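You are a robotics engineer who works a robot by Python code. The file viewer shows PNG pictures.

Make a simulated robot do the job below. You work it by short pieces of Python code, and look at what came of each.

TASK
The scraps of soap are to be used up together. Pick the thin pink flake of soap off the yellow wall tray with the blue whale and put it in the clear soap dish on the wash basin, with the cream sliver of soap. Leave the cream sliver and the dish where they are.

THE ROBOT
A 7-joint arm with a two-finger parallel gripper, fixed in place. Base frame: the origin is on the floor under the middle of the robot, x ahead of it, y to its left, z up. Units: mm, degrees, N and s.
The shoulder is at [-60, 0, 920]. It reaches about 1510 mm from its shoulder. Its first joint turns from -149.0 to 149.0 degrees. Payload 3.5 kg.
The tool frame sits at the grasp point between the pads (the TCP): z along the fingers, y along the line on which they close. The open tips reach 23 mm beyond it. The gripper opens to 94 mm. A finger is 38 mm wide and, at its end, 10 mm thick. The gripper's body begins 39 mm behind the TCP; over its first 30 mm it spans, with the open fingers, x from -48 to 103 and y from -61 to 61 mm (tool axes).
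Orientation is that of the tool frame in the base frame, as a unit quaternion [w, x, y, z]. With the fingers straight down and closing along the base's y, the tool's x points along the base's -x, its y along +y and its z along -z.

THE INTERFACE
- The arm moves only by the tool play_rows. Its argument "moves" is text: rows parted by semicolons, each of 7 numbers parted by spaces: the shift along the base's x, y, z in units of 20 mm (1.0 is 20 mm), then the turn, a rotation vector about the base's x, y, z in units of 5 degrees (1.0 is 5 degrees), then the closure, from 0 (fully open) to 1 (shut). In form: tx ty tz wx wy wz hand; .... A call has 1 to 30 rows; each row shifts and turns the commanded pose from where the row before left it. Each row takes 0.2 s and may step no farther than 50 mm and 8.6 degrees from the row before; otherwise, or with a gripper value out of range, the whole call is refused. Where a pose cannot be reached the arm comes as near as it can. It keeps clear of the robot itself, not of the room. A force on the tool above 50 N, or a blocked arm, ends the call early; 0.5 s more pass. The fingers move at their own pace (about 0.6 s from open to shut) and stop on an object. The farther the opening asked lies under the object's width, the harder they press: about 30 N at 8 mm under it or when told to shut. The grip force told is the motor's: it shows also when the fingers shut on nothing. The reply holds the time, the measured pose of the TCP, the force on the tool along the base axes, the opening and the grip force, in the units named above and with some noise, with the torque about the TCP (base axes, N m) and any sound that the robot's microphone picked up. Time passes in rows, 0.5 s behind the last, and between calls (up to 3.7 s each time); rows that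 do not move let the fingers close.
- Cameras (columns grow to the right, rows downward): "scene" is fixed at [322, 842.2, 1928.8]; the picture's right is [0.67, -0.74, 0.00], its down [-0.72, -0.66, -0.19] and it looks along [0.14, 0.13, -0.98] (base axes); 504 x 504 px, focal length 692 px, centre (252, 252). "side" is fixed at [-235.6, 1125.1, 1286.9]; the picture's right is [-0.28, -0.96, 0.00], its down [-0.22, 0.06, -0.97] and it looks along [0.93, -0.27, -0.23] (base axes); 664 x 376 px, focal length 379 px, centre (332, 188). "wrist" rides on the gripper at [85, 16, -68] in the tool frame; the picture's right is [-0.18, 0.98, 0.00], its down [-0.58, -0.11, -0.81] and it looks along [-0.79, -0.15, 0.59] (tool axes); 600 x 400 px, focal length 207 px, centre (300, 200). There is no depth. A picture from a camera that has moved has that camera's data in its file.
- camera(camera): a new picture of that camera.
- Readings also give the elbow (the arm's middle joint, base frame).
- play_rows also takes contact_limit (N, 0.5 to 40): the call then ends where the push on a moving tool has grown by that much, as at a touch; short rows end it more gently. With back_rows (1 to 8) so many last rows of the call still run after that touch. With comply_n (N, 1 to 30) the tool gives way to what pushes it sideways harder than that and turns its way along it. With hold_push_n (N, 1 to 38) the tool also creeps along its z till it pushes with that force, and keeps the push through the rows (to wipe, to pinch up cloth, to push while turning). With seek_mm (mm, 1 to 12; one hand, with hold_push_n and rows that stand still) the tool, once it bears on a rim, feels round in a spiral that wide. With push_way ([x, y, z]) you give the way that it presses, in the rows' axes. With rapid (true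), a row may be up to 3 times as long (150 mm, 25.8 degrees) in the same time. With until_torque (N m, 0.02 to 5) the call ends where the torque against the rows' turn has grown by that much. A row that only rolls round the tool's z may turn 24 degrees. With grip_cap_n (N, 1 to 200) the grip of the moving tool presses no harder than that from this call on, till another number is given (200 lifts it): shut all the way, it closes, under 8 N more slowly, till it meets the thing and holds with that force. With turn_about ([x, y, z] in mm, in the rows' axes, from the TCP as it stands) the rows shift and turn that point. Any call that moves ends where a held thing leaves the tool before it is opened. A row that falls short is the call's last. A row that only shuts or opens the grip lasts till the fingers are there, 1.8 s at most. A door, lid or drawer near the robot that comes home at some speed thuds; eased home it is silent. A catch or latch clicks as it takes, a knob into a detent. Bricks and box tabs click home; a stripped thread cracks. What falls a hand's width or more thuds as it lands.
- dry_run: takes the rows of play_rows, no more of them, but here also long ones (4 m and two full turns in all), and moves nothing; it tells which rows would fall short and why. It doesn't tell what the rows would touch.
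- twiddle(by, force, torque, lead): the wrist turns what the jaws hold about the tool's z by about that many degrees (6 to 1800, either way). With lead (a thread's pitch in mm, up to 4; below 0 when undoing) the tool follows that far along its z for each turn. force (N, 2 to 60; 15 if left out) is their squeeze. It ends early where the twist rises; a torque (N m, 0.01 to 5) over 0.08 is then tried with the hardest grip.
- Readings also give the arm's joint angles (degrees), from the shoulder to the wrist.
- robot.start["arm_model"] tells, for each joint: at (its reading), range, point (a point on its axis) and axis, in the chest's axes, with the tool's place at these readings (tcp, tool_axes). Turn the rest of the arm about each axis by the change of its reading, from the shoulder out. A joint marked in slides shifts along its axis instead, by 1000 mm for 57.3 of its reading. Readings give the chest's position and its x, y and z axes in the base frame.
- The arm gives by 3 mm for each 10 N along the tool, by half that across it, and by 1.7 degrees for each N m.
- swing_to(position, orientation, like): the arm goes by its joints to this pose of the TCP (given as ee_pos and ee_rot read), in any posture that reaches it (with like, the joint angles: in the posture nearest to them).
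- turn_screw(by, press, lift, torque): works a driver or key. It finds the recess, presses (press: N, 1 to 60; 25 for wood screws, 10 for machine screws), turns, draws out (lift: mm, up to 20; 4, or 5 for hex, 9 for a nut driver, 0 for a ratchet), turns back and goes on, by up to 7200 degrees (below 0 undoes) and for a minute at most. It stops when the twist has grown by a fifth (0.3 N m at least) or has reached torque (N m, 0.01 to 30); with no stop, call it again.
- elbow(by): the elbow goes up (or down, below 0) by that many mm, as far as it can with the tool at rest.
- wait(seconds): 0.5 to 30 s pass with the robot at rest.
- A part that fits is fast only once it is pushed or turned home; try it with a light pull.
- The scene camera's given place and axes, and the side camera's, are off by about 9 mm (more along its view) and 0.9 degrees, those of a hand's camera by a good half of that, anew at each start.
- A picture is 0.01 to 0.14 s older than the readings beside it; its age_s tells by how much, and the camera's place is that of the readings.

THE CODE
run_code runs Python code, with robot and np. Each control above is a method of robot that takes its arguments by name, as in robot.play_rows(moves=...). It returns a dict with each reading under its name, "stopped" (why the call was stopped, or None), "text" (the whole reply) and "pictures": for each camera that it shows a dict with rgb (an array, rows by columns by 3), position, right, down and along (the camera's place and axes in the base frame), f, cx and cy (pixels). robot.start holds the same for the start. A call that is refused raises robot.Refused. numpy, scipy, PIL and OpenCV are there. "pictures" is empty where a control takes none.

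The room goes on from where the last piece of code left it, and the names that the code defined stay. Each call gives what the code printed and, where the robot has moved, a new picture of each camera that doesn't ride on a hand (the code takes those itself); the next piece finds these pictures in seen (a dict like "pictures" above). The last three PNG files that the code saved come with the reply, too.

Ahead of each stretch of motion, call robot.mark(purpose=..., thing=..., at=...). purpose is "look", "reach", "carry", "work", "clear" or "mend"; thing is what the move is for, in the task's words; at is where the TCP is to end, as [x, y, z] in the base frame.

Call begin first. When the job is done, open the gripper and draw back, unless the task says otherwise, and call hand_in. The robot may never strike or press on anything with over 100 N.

Request:
begin()

```text
The code runs in /workdir/runs/start0.
time_s: 0.0
ee_pos: [757.9, 637.6, 1070.6]
ee_rot: [0.0, 0.0, 1.0, 0.0]
force: [0.2, 0.0, -0.2]
wrist_torque: [0.02, -0.01, -0.03]
opening: 93.8
finger_force: 0.1
joint angles: [-37.8, 107.4, 15.6, 15.6, 0.0, -107.4, 37.9]
elbow: [682.2, 576.3, 1213.0]
chest position: [-61.0, 1.1, 919.8]
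chest axes: [[1.0, 0.0, 0.0002], [0.0, 1.0, -0.0013], [-0.0002, 0.0013, 1.0]]
at 0 s; pictures: scene, side
```

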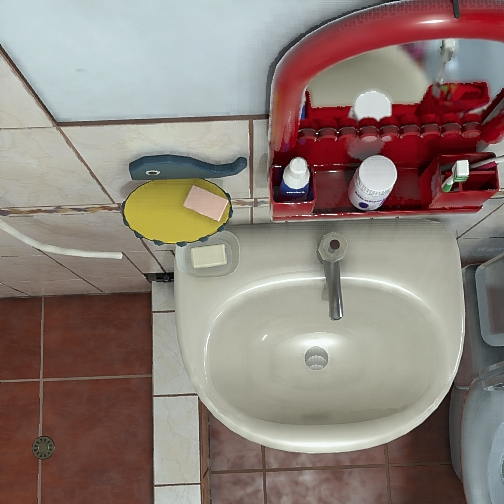

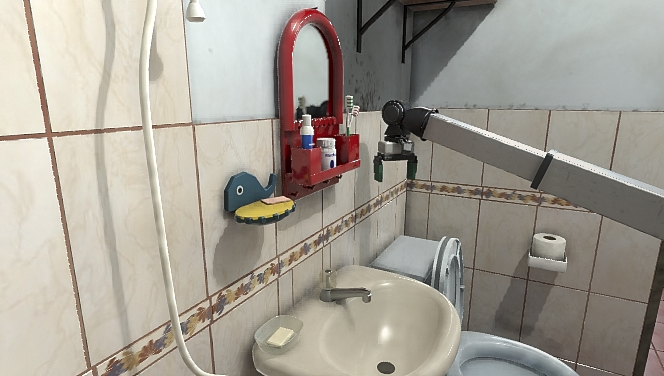

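```python
from PIL import Image
import cv2
print(robot.start.keys())
print(robot.start['arm_model'])
P=robot.start['pictures']
for k,p in P.items():
    print(k,{a:b for a,b in p.items() if a!='rgb'})
def crop(p,box,s,name):
    im=Image.fromarray(p['rgb']).crop(box); im=im.resize((im.width*s,im.height*s),Image.BICUBIC); im.save(name)
crop(P['scene'],(110,140,270,300),6,'a.png')
crop(P['side'],(210,160,330,240),8,'b.png')
w=robot.camera(camera='wrist'); W0=w['pictures']['wrist']
print({a:b for a,b in W0.items() if a!='rgb'})
crop(W0,(0,0,600,400),2,'c.png')
```

```text
dict_keys(['stopped', 'text', 'time_s', 'ee_pos', 'ee_rot', 'force', 'wrist_torque', 'opening', 'finger_force', 'joint angles', 'elbow', 'chest position', 'chest axes', 'pictures', 'arm_model'])
{'at': [-37.85, 107.39, 15.63, 15.63, -0.01, -107.37, 37.85], 'range': [[-147.0, 147.0], [38.0, 138.0], [0.0, 23.0], [0.0, 23.0], [-164.0, 164.0], [-115.0, 115.0], [-172.0, 172.0]], 'point': [[0.2, -1.0, -129.1], [0.2, -1.2, 0.9], [522.3, 404.2, 208.4], [743.0, 575.6, 296.2], [743.0, 575.6, 296.2], [818.4, 634.1, 326.1], [818.4, 634.2, 261.1]], 'axis': [[-0.0002, 0.0013, -1.0], [0.6135, -0.7897, -0.0011], [0.7536, 0.5851, 0.2995], [0.7536, 0.5851, 0.2995], [0.7536, 0.5851, 0.2995], [0.6135, -0.7897, -0.0009], [0.0003, 0.0013, -1.0]], 'slides': [False, False, True, True, False, False, False], 'tcp': [818.5, 634.4, 154.1], 'tool_axes': [[-1.0, 0.0001, -0.0003], [0.0001, 1.0, 0.0013], [0.0003, 0.0013, -1.0]]}
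scene {'position': array([ 322. ,  842.2, 1928.8]), 'right': array([ 0.6748, -0.738 ,  0.    ]), 'down': array([-0.7238, -0.6619, -0.1947]), 'along': array([ 0.1437,  0.1314, -0.9809]), 'f': 692.4, 'cx': 252.0, 'cy': 252.0, 'age_s': 0.098}
wrist {'position': array([ 673.1,  653.1, 1139.8]), 'right': array([ 0.184 ,  0.9829, -0.0025]), 'down': array([ 0.5821, -0.1069,  0.806 ]), 'along': array([ 0.792 , -0.1498, -0.5919]), 'f': 207.1, 'cx': 300.0, 'cy': 200.0, 'age_s': 0.096}
side {'position': array([-235.6, 1125.1, 1286.9]), 'right': array([-0.2809, -0.9597,  0.    ]), 'down': array([-0.2212,  0.0648, -0.9731]), 'along': array([ 0.9339, -0.2733, -0.2305]), 'f': 378.9, 'cx': 332.0, 'cy': 188.0, 'age_s': 0.114}
{'position': array([ 673.1,  653.1, 1139.8]), 'right': array([ 0.184 ,  0.9829, -0.0025]), 'down': array([ 0.5821, -0.1069,  0.806 ]), 'along': array([ 0.792 , -0.1498, -0.5919]), 'f': 207.1, 'cx': 300.0, 'cy': 200.0, 'age_s': 0.096}
at 0 s; pictures: a.png, b.png, c.png
```

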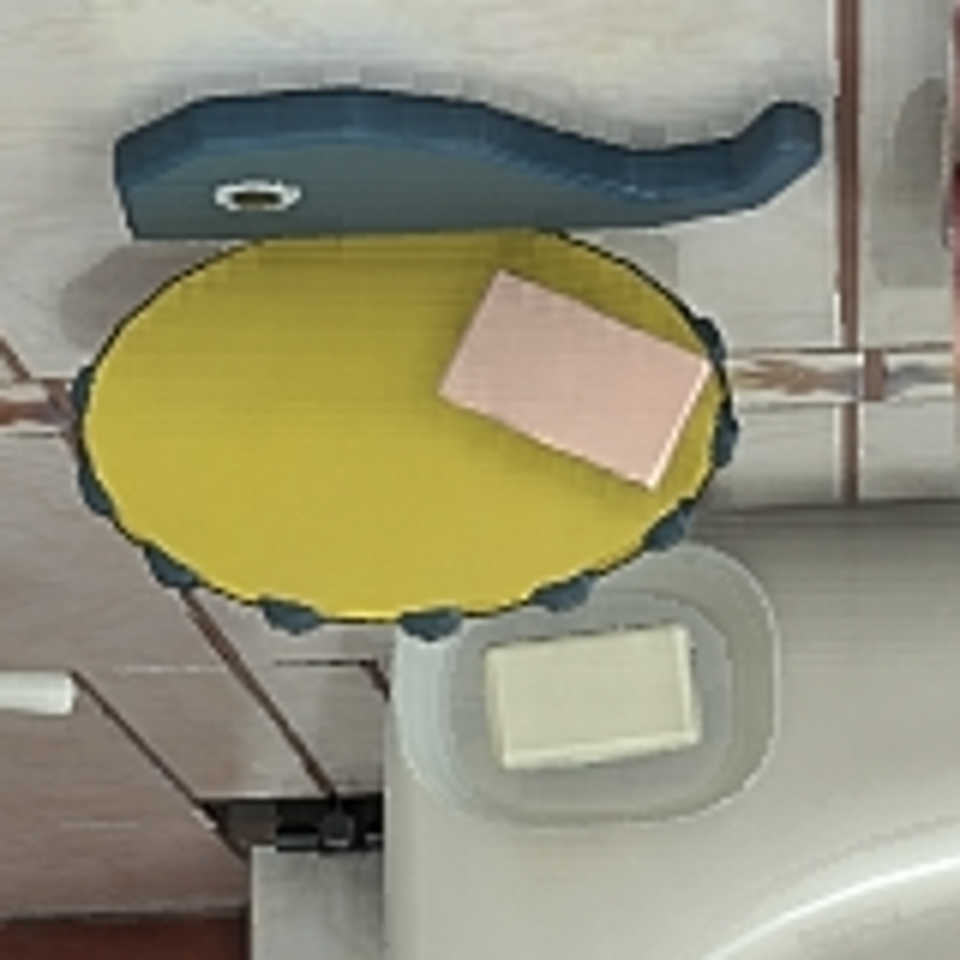

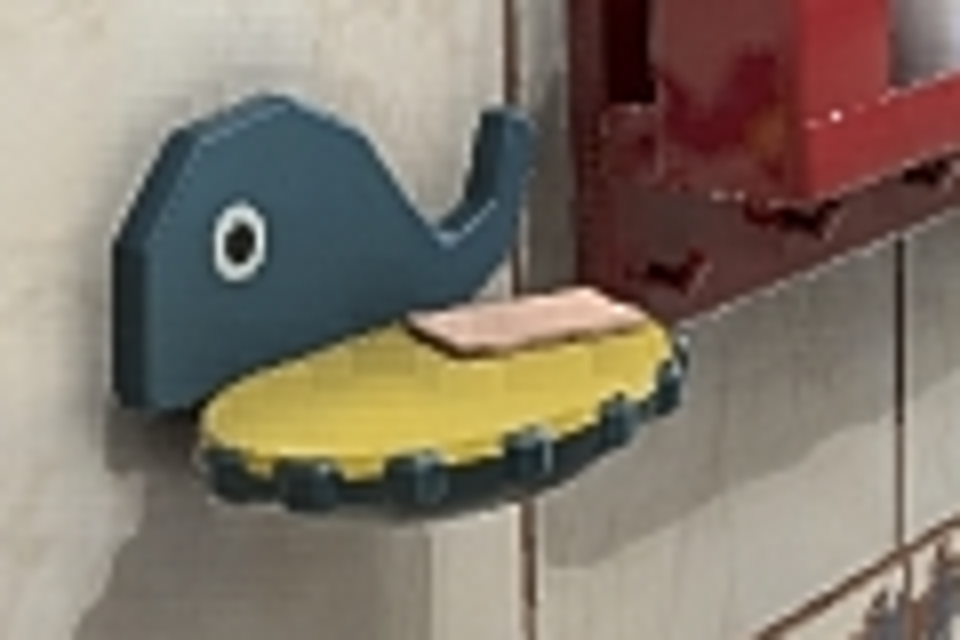

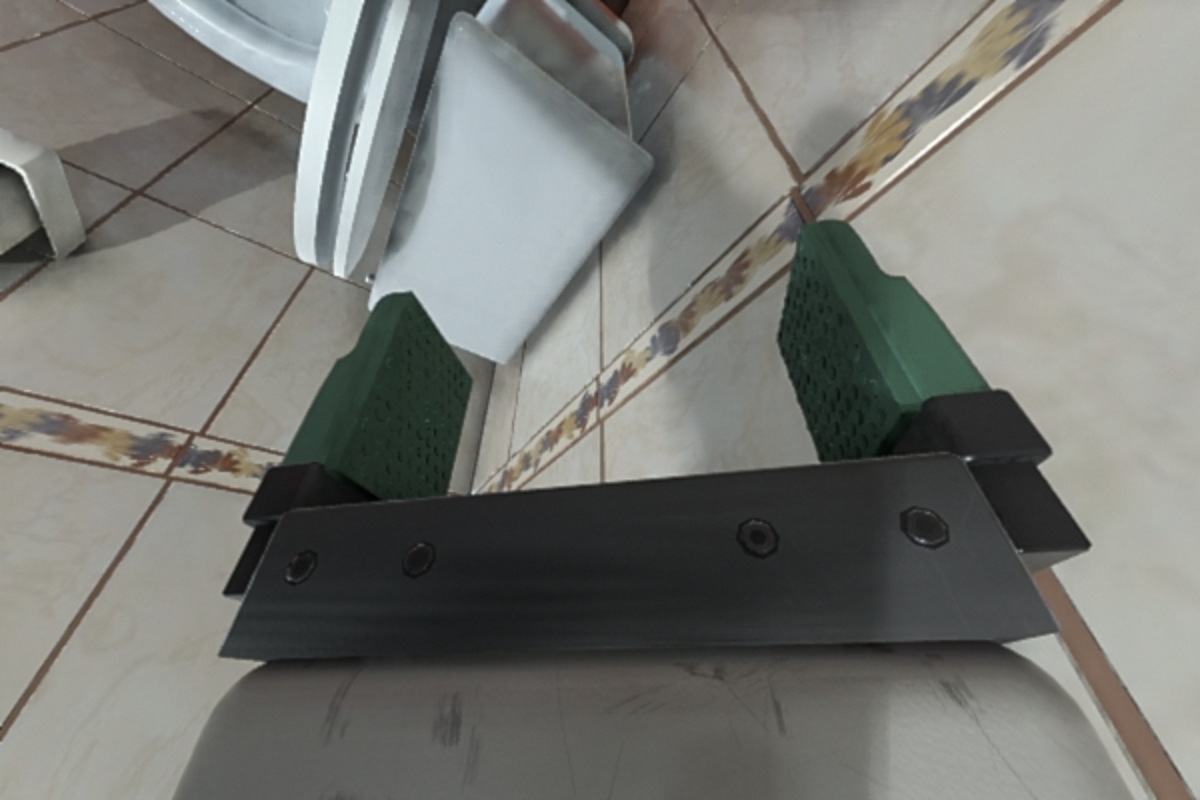

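```python
np.set_printoptions(precision=1,suppress=True)
def ray(p,u,v):
    d=p['along']+p['right']*(u-p['cx'])/p['f']+p['down']*(v-p['cy'])/p['f']
    return np.array(p['position'],float),d/np.linalg.norm(d)
def tri(*rs):
    A=np.zeros((3,3));b=np.zeros(3)
    for o,d in rs:
        M=np.eye(3)-np.outer(d,d);A+=M;b+=M@o
    x=np.linalg.solve(A,b)
    return x,[round(float(np.linalg.norm(np.cross(x-o,d))),1) for o,d in rs]
def onz(p,u,v,z):
    o,d=ray(p,u,v);return o+d*(z-o[2])/d[2]
def proj(p,x):
    r=np.array(x)-p['position'];z=r@p['along']
    return np.array([p['cx']+p['f']*(r@p['right'])/z,p['cy']+p['f']*(r@p['down'])/z])
sc=lambda u,v:(110+u/6,140+v/6)
sd=lambda u,v:(210+u/8,160+v/8)
for n,a,b in [('A',(502,268),(405,317)),('B',(712,362),(590,288)),('C',(655,489),(650,318)),('D',(440,393),(462,350)),('eye',(257,196),(240,243)),('tail',(800,115),(510,112))]:
    print(n,*tri(ray(P['scene'],*sc(*a)),ray(P['side'],*sd(*b))))
crop(P['side'],(240,295,320,365),12,'a.png')
crop(P['side'],(260,90,440,210),6,'b.png')
crop(P['scene'],(240,100,420,280),5,'c.png')
```

```text
A [ 456.7 1062.3 1103.4] [1.2, 1.2]
B [ 471.1 1016.6 1103.4] [1.2, 1.2]
C [ 443.7 1007.1 1102.3] [1.3, 1.3]
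D [ 428.7 1053.1 1102.3] [1.7, 1.7]
eye [ 429.9 1100.6 1130.3] [2.2, 2.2]
tail [ 513.5 1029.7 1139.6] [2.1, 2.1]
at 0 s; pictures: a.png, b.png, c.png
```

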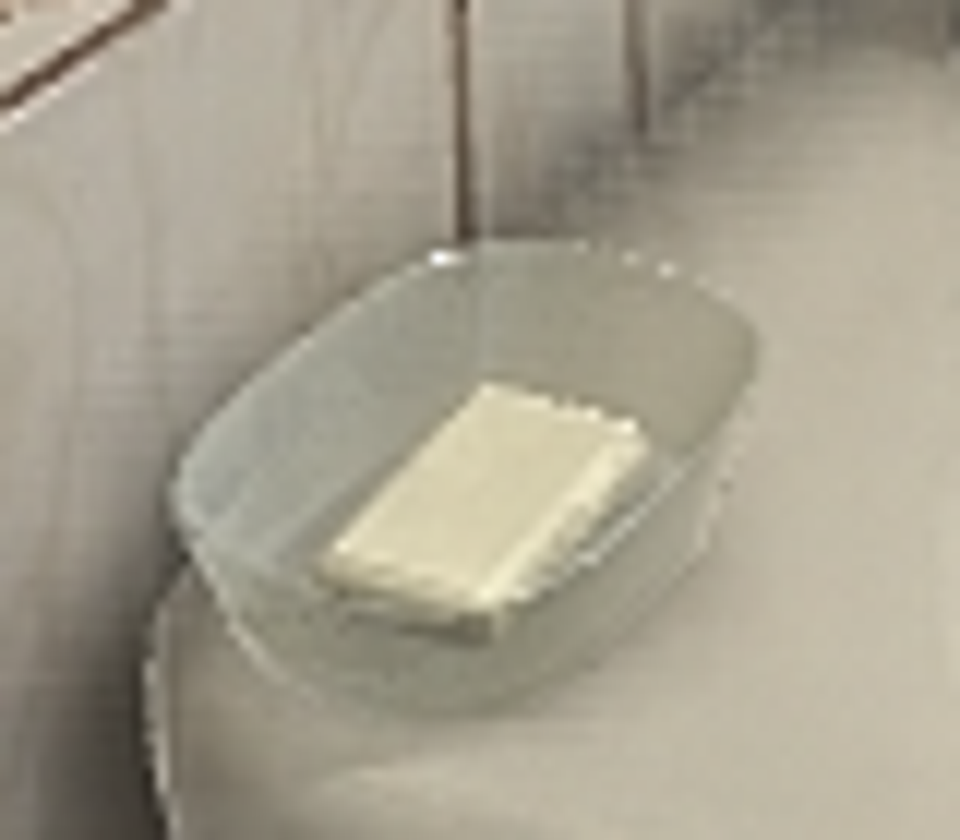

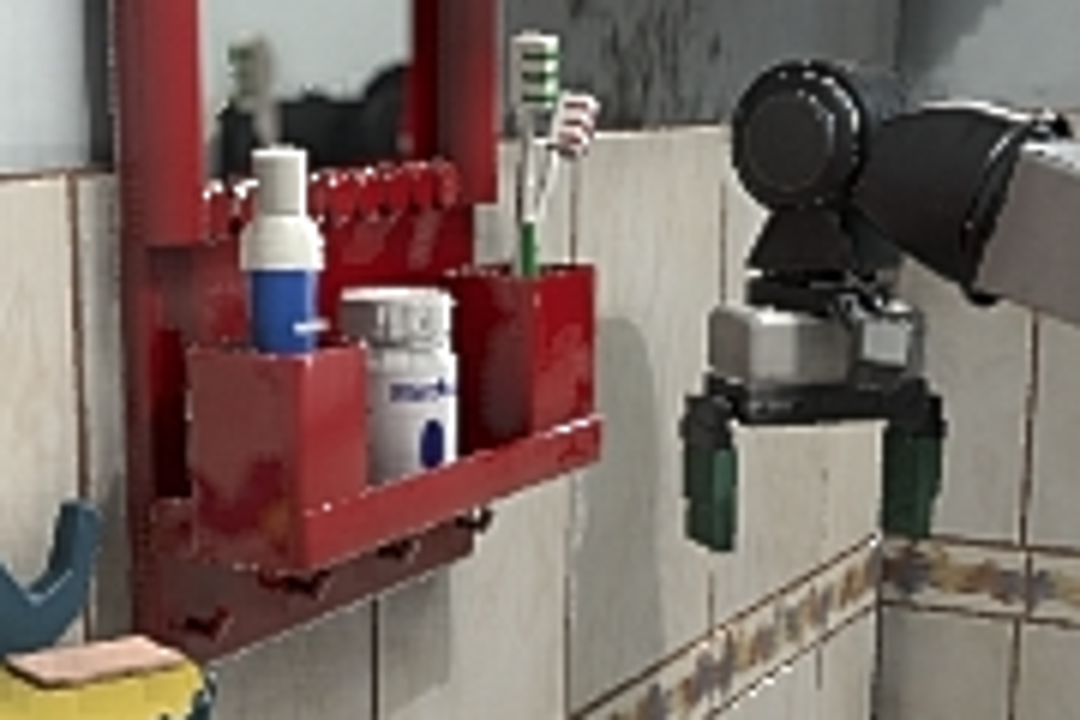

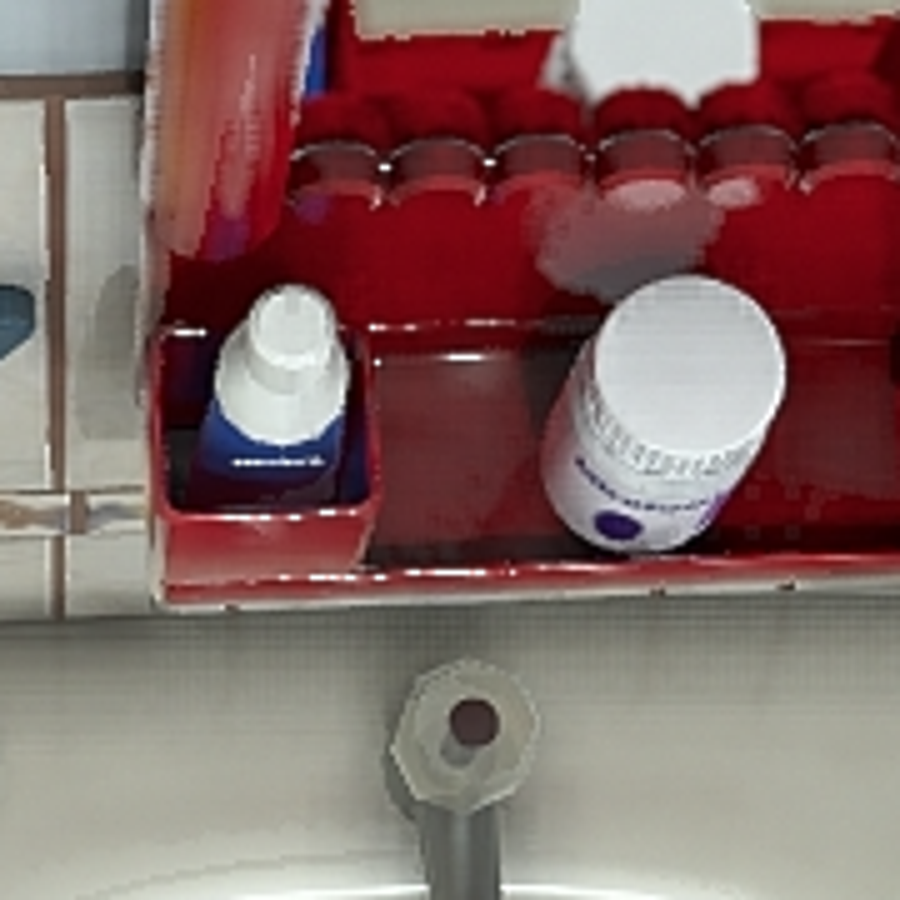

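```python
sd2=lambda u,v:(240+u/12,295+v/12)
for n,a,b in [('a',(490,650),(328,552)),('b',(683,625),(490,383)),('c',(697,738),(645,432)),('d',(505,765),(490,607))]:
    print('cream',n,*tri(ray(P['scene'],*sc(*a)),ray(P['side'],*sd2(*b))))
sd3=lambda u,v:(260+u/6,90+v/6)
sc3=lambda u,v:(240+u/5,100+v/5)
for n,a,b in [('cup FL top',(165,513),(300,357)),('cup FR top',(375,508),(365,345)),('cup BL top',(160,330),(190,350)),('spray top',(292,320),(280,152)),('jar top',(690,362),(396,294)),('shelf FL lip',(163,585),(303,517))]:
    print(n,*tri(ray(P['scene'],*sc3(*a)),ray(P['side'],*sd3(*b))))
print('tap',*tri(ray(P['scene'],335,244),ray(P['side'],328,271)))
print('spout',*tri(ray(P['scene'],336,317),ray(P['side'],367,292)))
print('whale base',onz(P['scene'],*sc(135,238),1100),onz(P['scene'],*sc(540,228),1100))
for uv in [(80,420),(400,620),(725,420),(700,330),(680,510),(600,575),(620,262)]:
    print('tray',uv,onz(P['scene'],*sc(*uv),1100))
for uv in [(395,700),(778,660),(590,828),(690,545)]:
    print('dish',uv,onz(P['scene'],*sc(*uv),868), proj(P['side'],onz(P['scene'],*sc(*uv),868)))
print('fingers in side', [ (proj(P['side'],np.array([757.9,637.6+s,1070.6-23]))-[260,90])*6 for s in (52,-52)])
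```

```text
cream a [ 421.4 1064.8  828.4] [1.1, 1.1]
cream b [ 461.9 1031.7  827.2] [0.6, 0.6]
cream c [ 441.8 1008.2  826.2] [0.3, 0.3]
cream d [ 401.4 1041.   827.2] [0.5, 0.5]
cup FL top [ 486.5  960.2 1189.5] [1.5, 1.5]
cup FR top [ 519.5  928.2 1188. ] [0.1, 0.1]
cup BL top [ 517.5  990.1 1189. ] [0.8, 0.8]
spray top [ 519.9  958.2 1253.9] [1.3, 1.3]
jar top [ 588.7  898.  1197.7] [0.1, 0.1]
shelf FL lip [ 485.5  958.7 1136.1] [0.1, 0.1]
tap [571.3 897.5 883.5] [1.4, 1.4]
spout [492.7 824.5 857.9] [4.4, 4.4]
whale base [ 410.7 1125.1 1100. ] [ 469.1 1064.5 1100. ]
tray (80, 420) [ 375.2 1106.2 1100. ]
tray (400, 620) [ 389.2 1028.5 1100. ]
tray (725, 420) [ 464.8 1008.2 1100. ]
tray (700, 330) [ 475.4 1025.1 1100. ]
tray (680, 510) [ 444.6 1002.1 1100. ]
tray (600, 575) [ 423.6 1004.9 1100. ]
tray (620, 262) [ 474.9 1047.3 1100. ]
dish (395, 700) [ 391.8 1067.   868. ] [266.7 331.8]
dish (778, 660) [ 466.8 1000.7  868. ] [294.5 305.7]
dish (590, 828) [ 401.4 1006.5  868. ] [297.9 323.6]
dish (690, 545) [ 473.8 1038.5  868. ] [275.8 306.6]
fingers in side [array([718.5, 556.8]), array([912., 544.])]
at 0 s; pictures: none, as the robot has not moved
```

```python
from scipy.spatial.transform import Rotation as Rot
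def RQ(q): return Rot.from_quat([q[1],q[2],q[3],q[0]]).as_matrix()
R0=RQ(robot.start['ee_rot']);p0=np.array(robot.start['ee_pos'])
WT={'position':R0.T@(W0['position']-p0),'right':R0.T@W0['right'],'down':R0.T@W0['down'],'along':R0.T@W0['along'],'f':W0['f'],'cx':300,'cy':200}
print(WT)
def onax(p,u,v,ax,val):
    o,d=ray(p,u,v);return o+d*(val-o[ax])/d[ax]
for n,uv,y in [('R near tip',(805,225),47),('R far tip',(778,335),47),('R near base',(905,410),47),('R far b',(820,460),47),('L near tip',(412,292),-47),('L far tip',(472,378),-47),('L near base',(328,468),-47),('L far b',(447,493),-47)]:
    print(n,onax(WT,uv[0]/2,uv[1]/2,1,y))
for uv in [(287,510),(960,452)]:
    print('rail',onax(WT,uv[0]/2,uv[1]/2,2,-39))
im=np.clip(255*(W0['rgb']/255.)**0.6,0,255).astype(np.uint8)
crop({'rgb':im},(100,130,260,310),6,'a.png')
crop({'rgb':im},(370,95,560,300),5,'b.png')
crop(P['side'],(365,95,445,190),11,'c.png')
```

```text
{'position': array([ 84.8,  15.5, -69.2]), 'right': array([-0.2,  1. ,  0. ]), 'down': array([-0.6, -0.1, -0.8]), 'along': array([-0.8, -0.1,  0.6]), 'f': 207.1, 'cx': 300, 'cy': 200}
R near tip [32.2 47.   7.8]
R far tip [-0.1 47.   9.1]
R near base [ 32.9  47.  -37.5]
R far b [ -1.2  47.  -27.1]
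L near tip [ 23.5 -47.   18.9]
L far tip [-13.5 -47.   19.3]
L near base [ 25.8 -47.  -34. ]
L far b [-14.7 -47.  -21.5]
rail [ 19.9 -58.5 -39. ]
rail [ 22.   57.8 -39. ]
at 0 s; pictures: a.png, b.png, c.png
```

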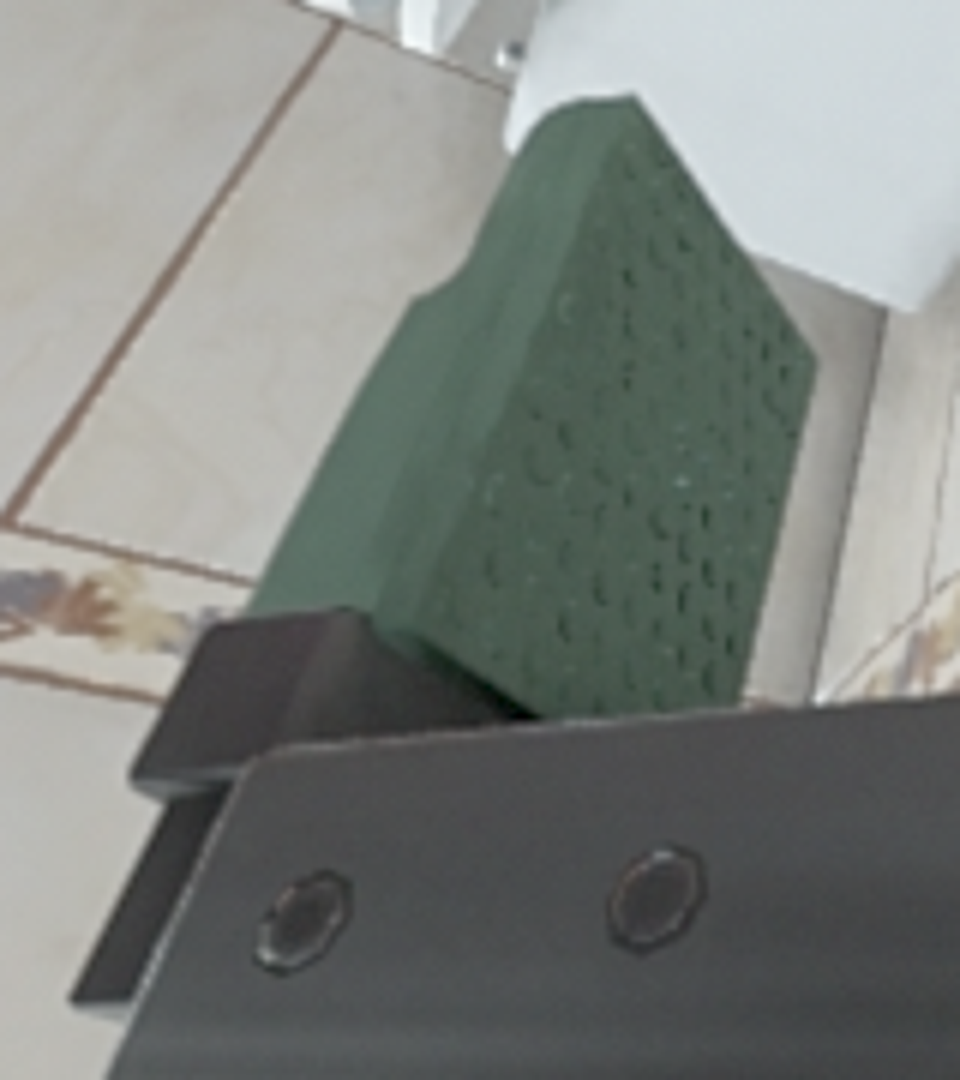

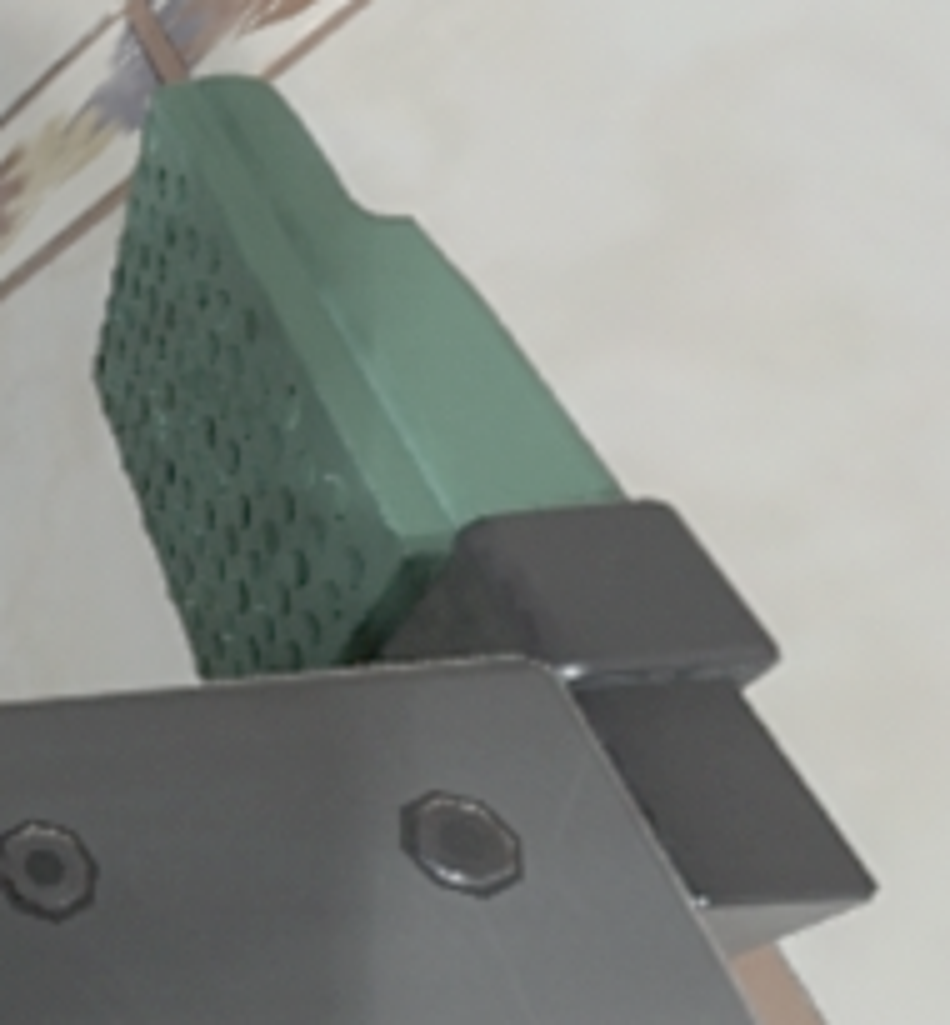

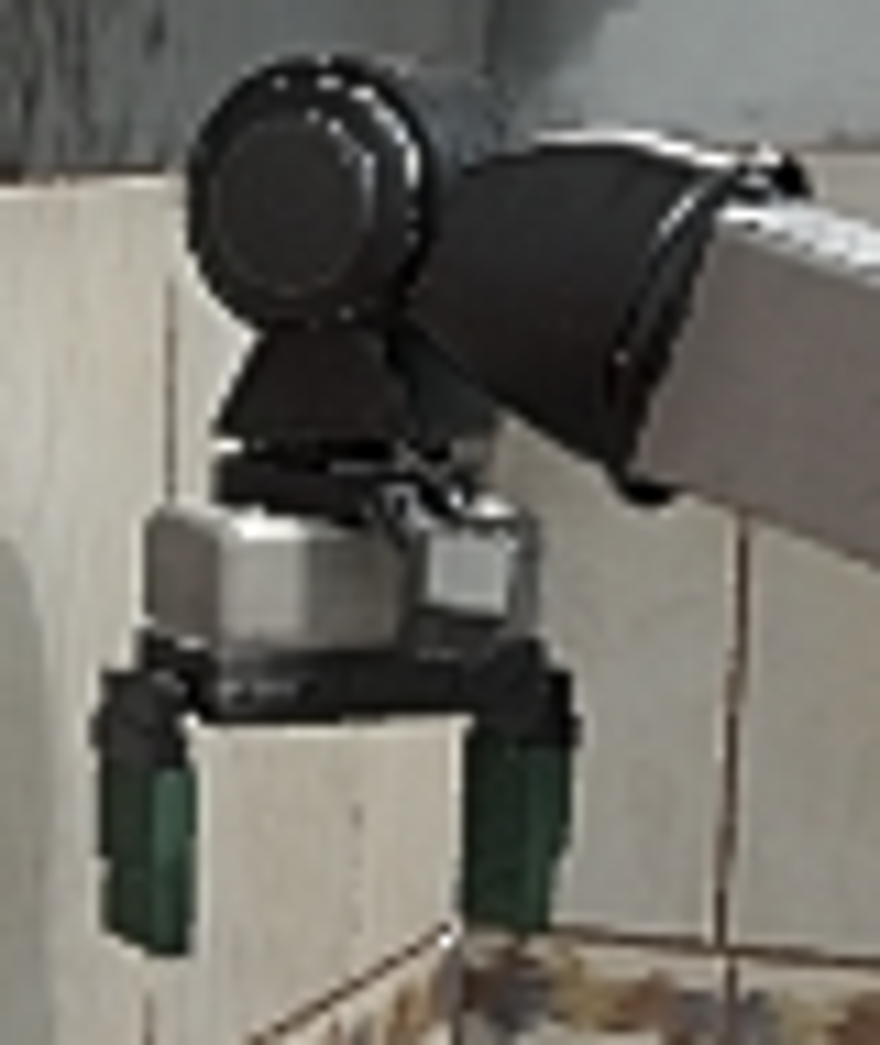

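```python
def avg(cam,n=8):
    ps=[robot.camera(camera=cam)['pictures'][cam] for i in range(n)]
    p=dict(ps[0]);p['rgb']=np.mean([q['rgb'] for q in ps],0).round().astype(np.uint8)
    for k in ('position','right','down','along'): p[k]=np.mean([q[k] for q in ps],0)
    return p
S0=avg('scene');D0=avg('side')
crop(S0,(30,100,290,300),4,'a.png')
crop(D0,(170,100,330,330),5,'b.png')
F=np.array([450,1034.8,1103.]);tv=np.array([.694,-.72,0]);nv=np.array([.72,.694,0])
wc=lambda x:np.array([(x-F)@tv,(x-F)@nv,x[2]])
for a,b in [((251,118),(272.3,119)),((58,123),(192,124))]:
    x,e=tri(ray(S0,*a),ray(D0,*b));print(x,e,wc(x))
```

```text
[ 525.5 1027.6 1247.9] [2.6, 2.6] [  57.6   49.4 1247.9]
[ 386.2 1169.3 1250.3] [3.9, 3.9] [-141.1   47.4 1250.3]
at 0 s; pictures: a.png, b.png
```

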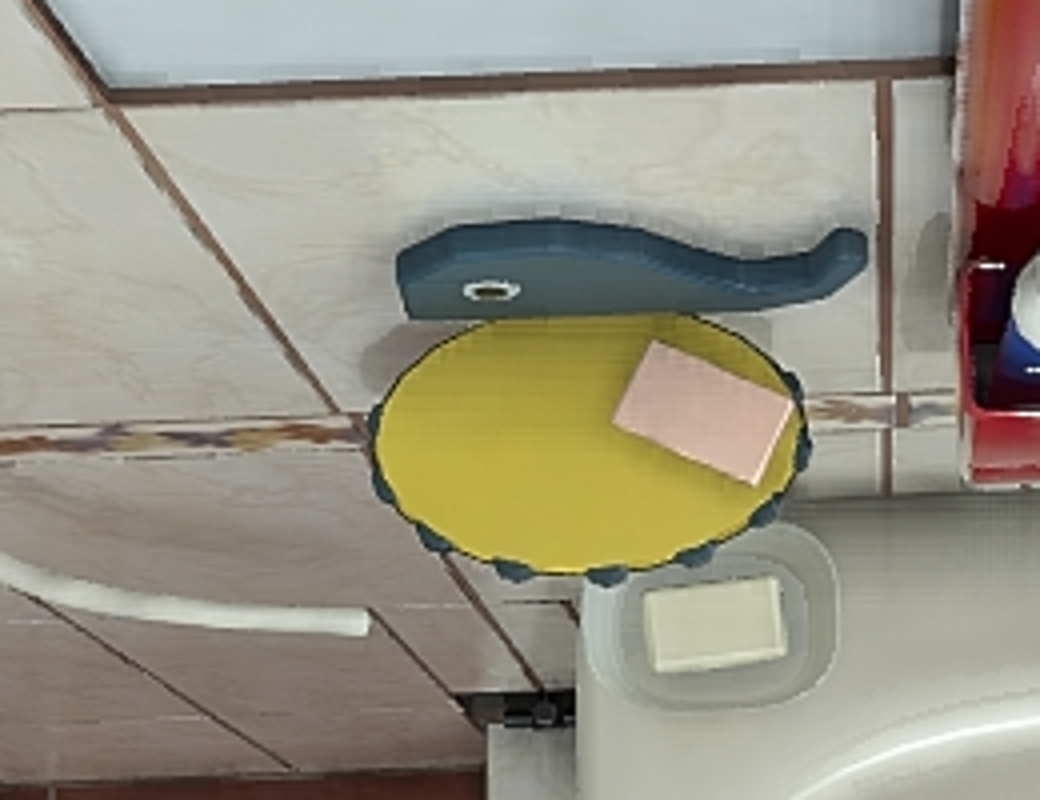

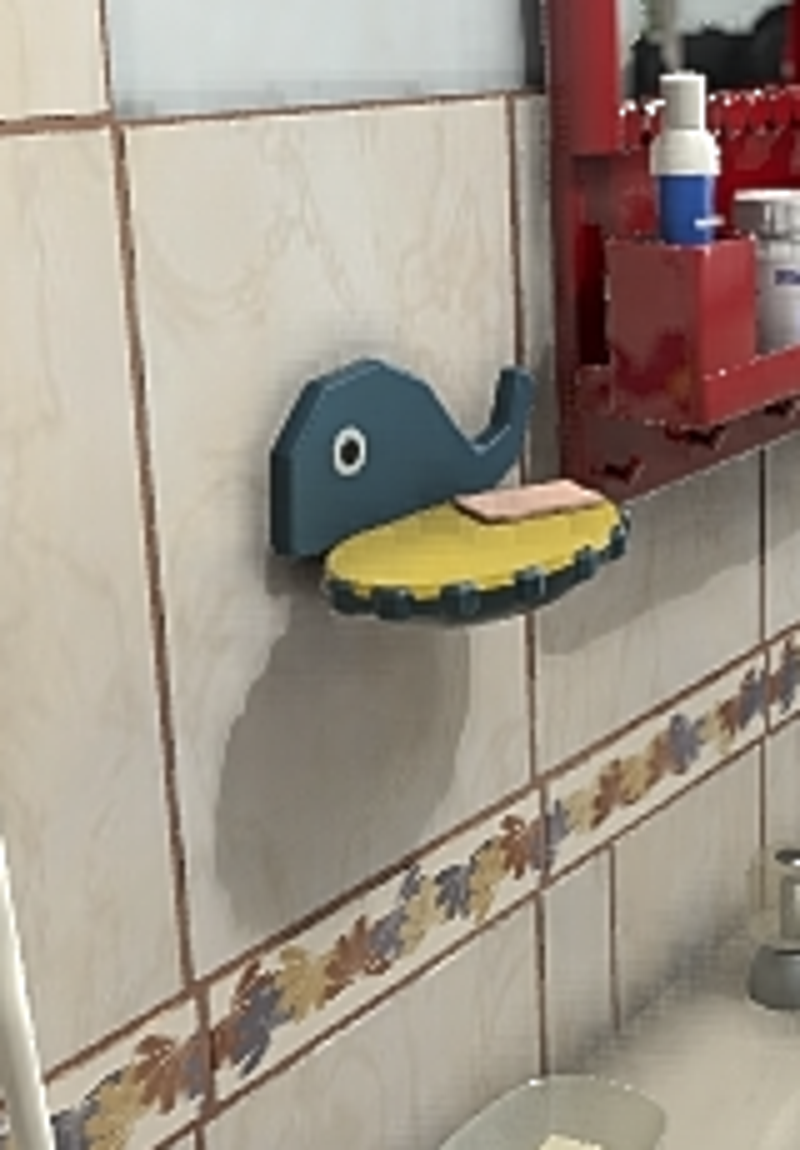

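```python
for a,b in [((884,72),(510,96)),((104,100),(116,123)),((887,393),(534,784)),((334,413),(191,990))]:
    x,e=tri(ray(S0,30+a[0]/4,100+a[1]/4),ray(D0,170+b[0]/5,100+b[1]/5));print(x,e,wc(x))
cw=lambda t,n,z:np.array([*(F+t*tv+n*nv)[:2],z])
def orient(yaw,lean=0):
    # yaw about base z from the start pose; lean: top of hand towards tool +x
    return Rot.from_euler('z',yaw,degrees=True).as_matrix()@R0@Rot.from_euler('y',-lean,degrees=True).as_matrix()
print(np.round(orient(0,10)*100))
cmd={'p':p0.copy(),'R':R0.copy(),'h':0.}
def rows(poses):
    out=[];p=cmd['p'];R=cmd['R']
    for q,Q,h in poses:
        d=(q-p)/20;w=Rot.from_matrix(Q@R.T).as_rotvec(degrees=True)/5
        out.append(' '.join('%.4f'%v for v in (*d,*w,h)));p=q;R=Q
    return '; '.join(out)
def bez(pts,s):
    pts=[np.array(p,float) for p in pts]
    while len(pts)>1: pts=[a+(b-a)*s for a,b in zip(pts[:-1],pts[1:])]
    return pts[0]
def path(ctrl,R1,h1,n,ease=True):
    pts=[cmd['p']]+list(ctrl);ss=np.linspace(0,1,400);c=np.array([bez(pts,s) for s in ss])
    L=np.r_[0,np.cumsum(np.linalg.norm(np.diff(c,axis=0),axis=1))]+1e-9*ss
    rv=Rot.from_matrix(R1@cmd['R'].T).as_rotvec();out=[]
    for i in range(1,n+1):
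        u=i/n
        if ease:u=u*u*(3-2*u)
        out.append((bez(pts,np.interp(u*L[-1],L,ss)),Rot.from_rotvec(rv*u).as_matrix()@cmd['R'],cmd['h']+(h1-cmd['h'])*u))
    return out
def play(poses,**k):
    global last
    last=robot.play_rows(moves=rows(poses),**k)
    cmd.update(p=poses[-1][0].copy(),R=poses[-1][1].copy(),h=poses[-1][2])
    print(last['text']);return last
Sv=np.array([np.cos(np.radians(18.2)),np.sin(np.radians(18.2)),0]);Lv=np.array([Sv[1],-Sv[0],0]);Z=np.array([0,0,1.])
pre=F-45*Sv+62*Z
print(pre,wc(pre))
ap=path([cw(400,-190,1100),cw(-80,-260,1175),pre],orient(18.2,3),0.32,22)
for q,_,_ in ap: print(wc(q))
print(robot.dry_run(moves=rows(ap+[(F-12*Sv+20*Z,orient(18.2,3),.32)]))['text'])
```

```text
[ 525.7 1027.9 1247.4] [2.4, 2.4] [  57.5   49.8 1247.4]
[ 383.3 1168.4 1250. ] [4.9, 4.9] [-142.4   44.7 1250. ]
[ 523.  1026.4  956.4] [0.1, 0.1] [ 56.7  46.7 956.4]
[ 381.5 1165.7  958.8] [2.9, 2.9] [-141.8   41.5  958.8]
[[-98.   0.  17.]
 [  0. 100.   0.]
 [-17.   0. -98.]]
[ 407.3 1020.7 1165. ] [ -19.5  -40.5 1165. ]
[ 497.3  -57.1 1071.3]
[ 490.1  -65.6 1073.3]
[ 477.5  -77.9 1076.4]
[ 459.2  -92.6 1080.7]
[ 435.3 -108.2 1085.8]
[ 406.3 -123.6 1091.7]
[ 372.8 -138.3 1098.2]
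[ 335.6 -151.4 1105.2]
[ 295.5 -162.8 1112.5]
[ 253.4 -171.8 1119.9]
[ 210.  -178.1 1127.5]
[ 166.2 -181.2 1134.9]
[ 123.1 -180.5 1142.1]
[  81.7 -175.3 1148.9]
[  43.7 -164.6 1155.1]
[  11.3 -147.3 1160.3]
[ -11.5 -123.5 1163.9]
[ -22.6  -96.9 1165.6]
[ -24.7  -73.2 1165.9]
[ -22.9  -55.4 1165.6]
[ -20.5  -44.3 1165.2]
[ -19.5  -40.5 1165. ]
every row is in reach
at 0 s; pictures: scene, side
```

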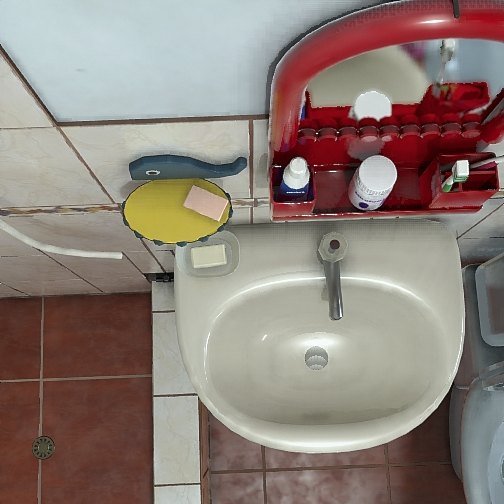

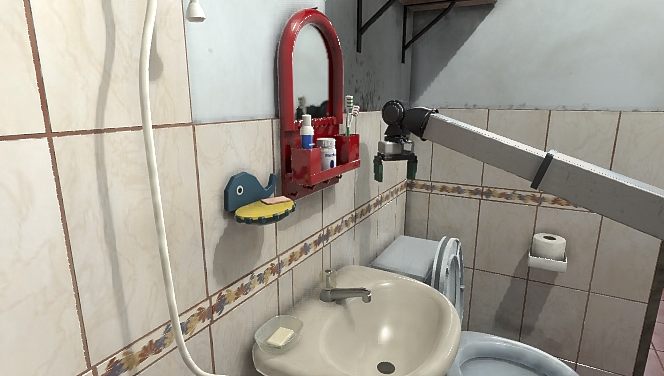

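```python
W0=avg('wrist')
pre=F-60*Sv+68*Z
ap=path([cw(400,-180,1100),cw(-70,-240,1180),pre],orient(18.2,3),0.32,22)
robot.mark(purpose='reach',thing='thin pink flake of soap',at=[float(v) for v in F-12*Sv+20*Z])
r1=play(ap)
W1=avg('wrist');S1=avg('scene');D1=avg('side')
crop(W1,(0,0,600,400),2,'a.png')
crop(D1,(200,40,360,240),5,'b.png')
crop(S1,(100,110,300,350),4,'c.png')
```

```text
time_s: 5.6
ee_pos: [395.0, 1015.0, 1174.4]
ee_rot: [0.027, -0.156, 0.987, 0.004]
force: [-0.6, -0.4, 0.3]
wrist_torque: [0.05, -0.02, -0.02]
opening: 64.6
finger_force: 0.0
joint angles: [-66.2, 111.2, 18.5, 18.5, -2.4, -109.0, 47.3]
elbow: [350.6, 921.8, 1310.5]
joints allow a turn about the tool's z of: [120.0, -40.0]
chest position: [-61.2, 1.6, 919.8]
chest axes: [[1.0, 0.0, 0.0004], [0.0, 1.0, -0.0019], [-0.0004, 0.0019, 1.0]]
at 6 s; pictures: scene, side, a.png, b.png, c.png
```

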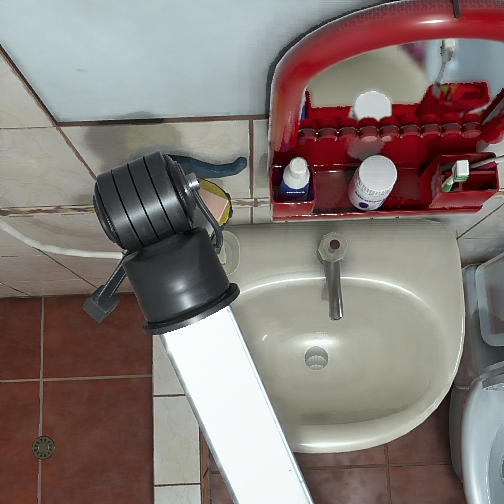

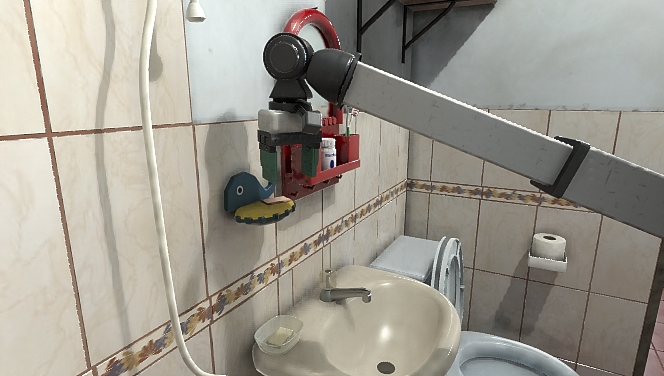

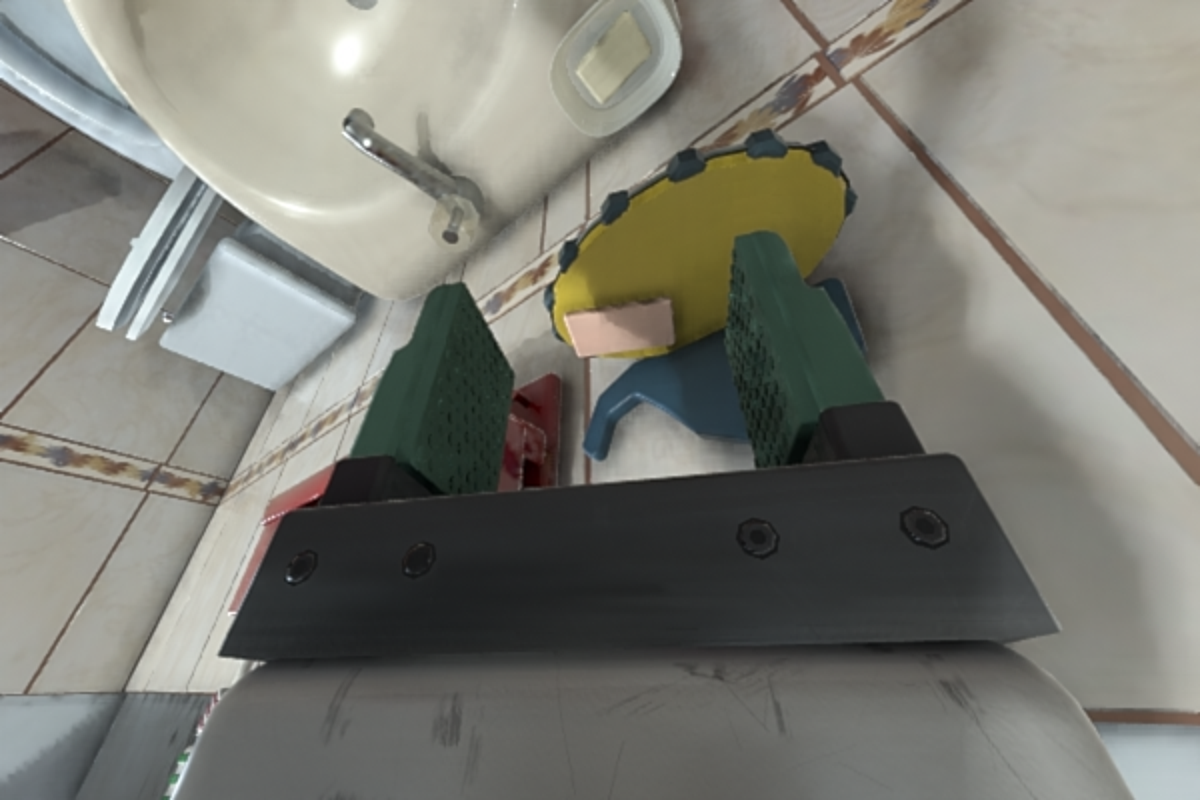

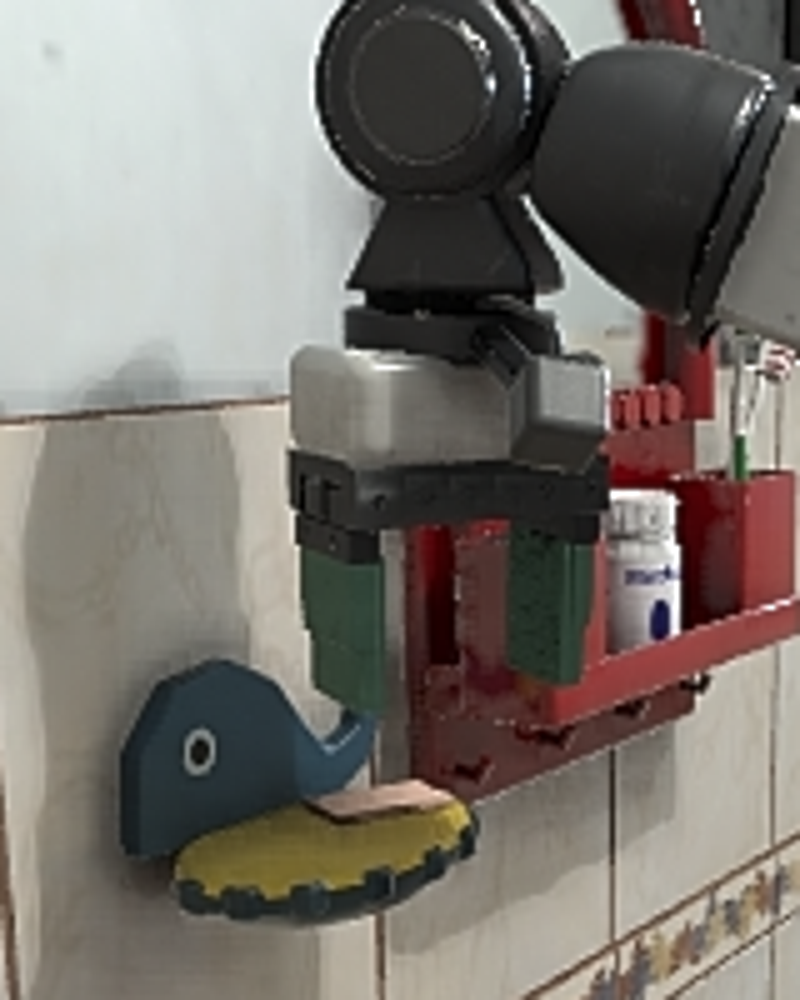

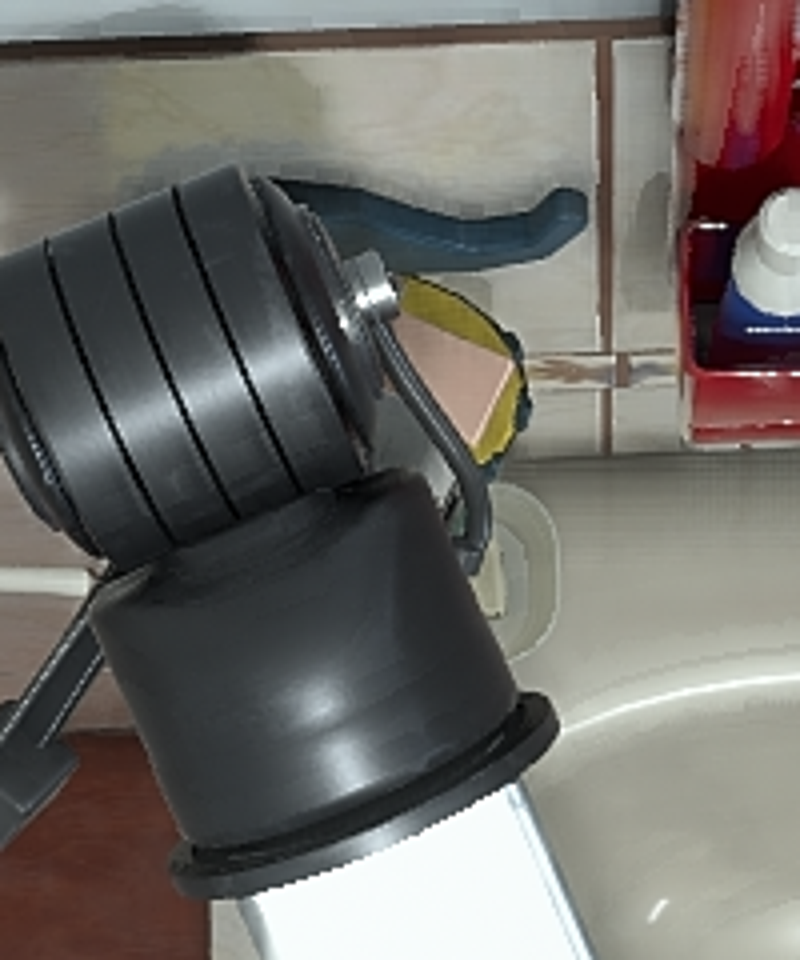

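```python
def gam(p,g=.65): return {'rgb':np.clip(255*(p['rgb']/255.)**g,0,255).astype(np.uint8)}
crop(gam(W1),(200,100,400,240),6,'a.png')
crop(gam(W1,.9),(260,0,440,120),6,'b.png')
crop(gam(D1),(230,100,330,230),9,'c.png')
R1=RQ(r1['ee_rot']);p1=np.array(r1['ee_pos'])
print(cmd['p'],W1['position']-R1@[85,16,-68],W0['position']-R0@[85,16,-68])
fl=np.array([[456.7,1062.3,1103.4],[471.1,1016.6,1103.4],[443.7,1007.1,1102.3],[428.7,1053.1,1102.3]])
for x in fl: print((proj(W1,x)-[200,100])*6)
for sx in(19,-19):
  for sy in (32.3,-32.3):
    x=p1+R1@[sx,sy,23];print(sx,sy,(proj(W1,x)-[200,100])*6,(proj(D1,x)-[230,100])*9)
```

```text
[ 393.  1016.1 1171. ] [ 394.2 1013.4 1175. ] [ 758.1  637.1 1071.8]
[837.6 439.3]
[555.2 473.4]
[511.3 350.7]
[830.9 304.9]
19 32.3 [950.  163.6] [431.9 757.8]
19 -32.3 [231.3 276.3] [736.5 715.7]
-19 32.3 [935.9 464.1] [342.  710.7]
-19 -32.3 [368.  533.5] [638. 673.]
at 6 s; pictures: a.png, b.png, c.png
```

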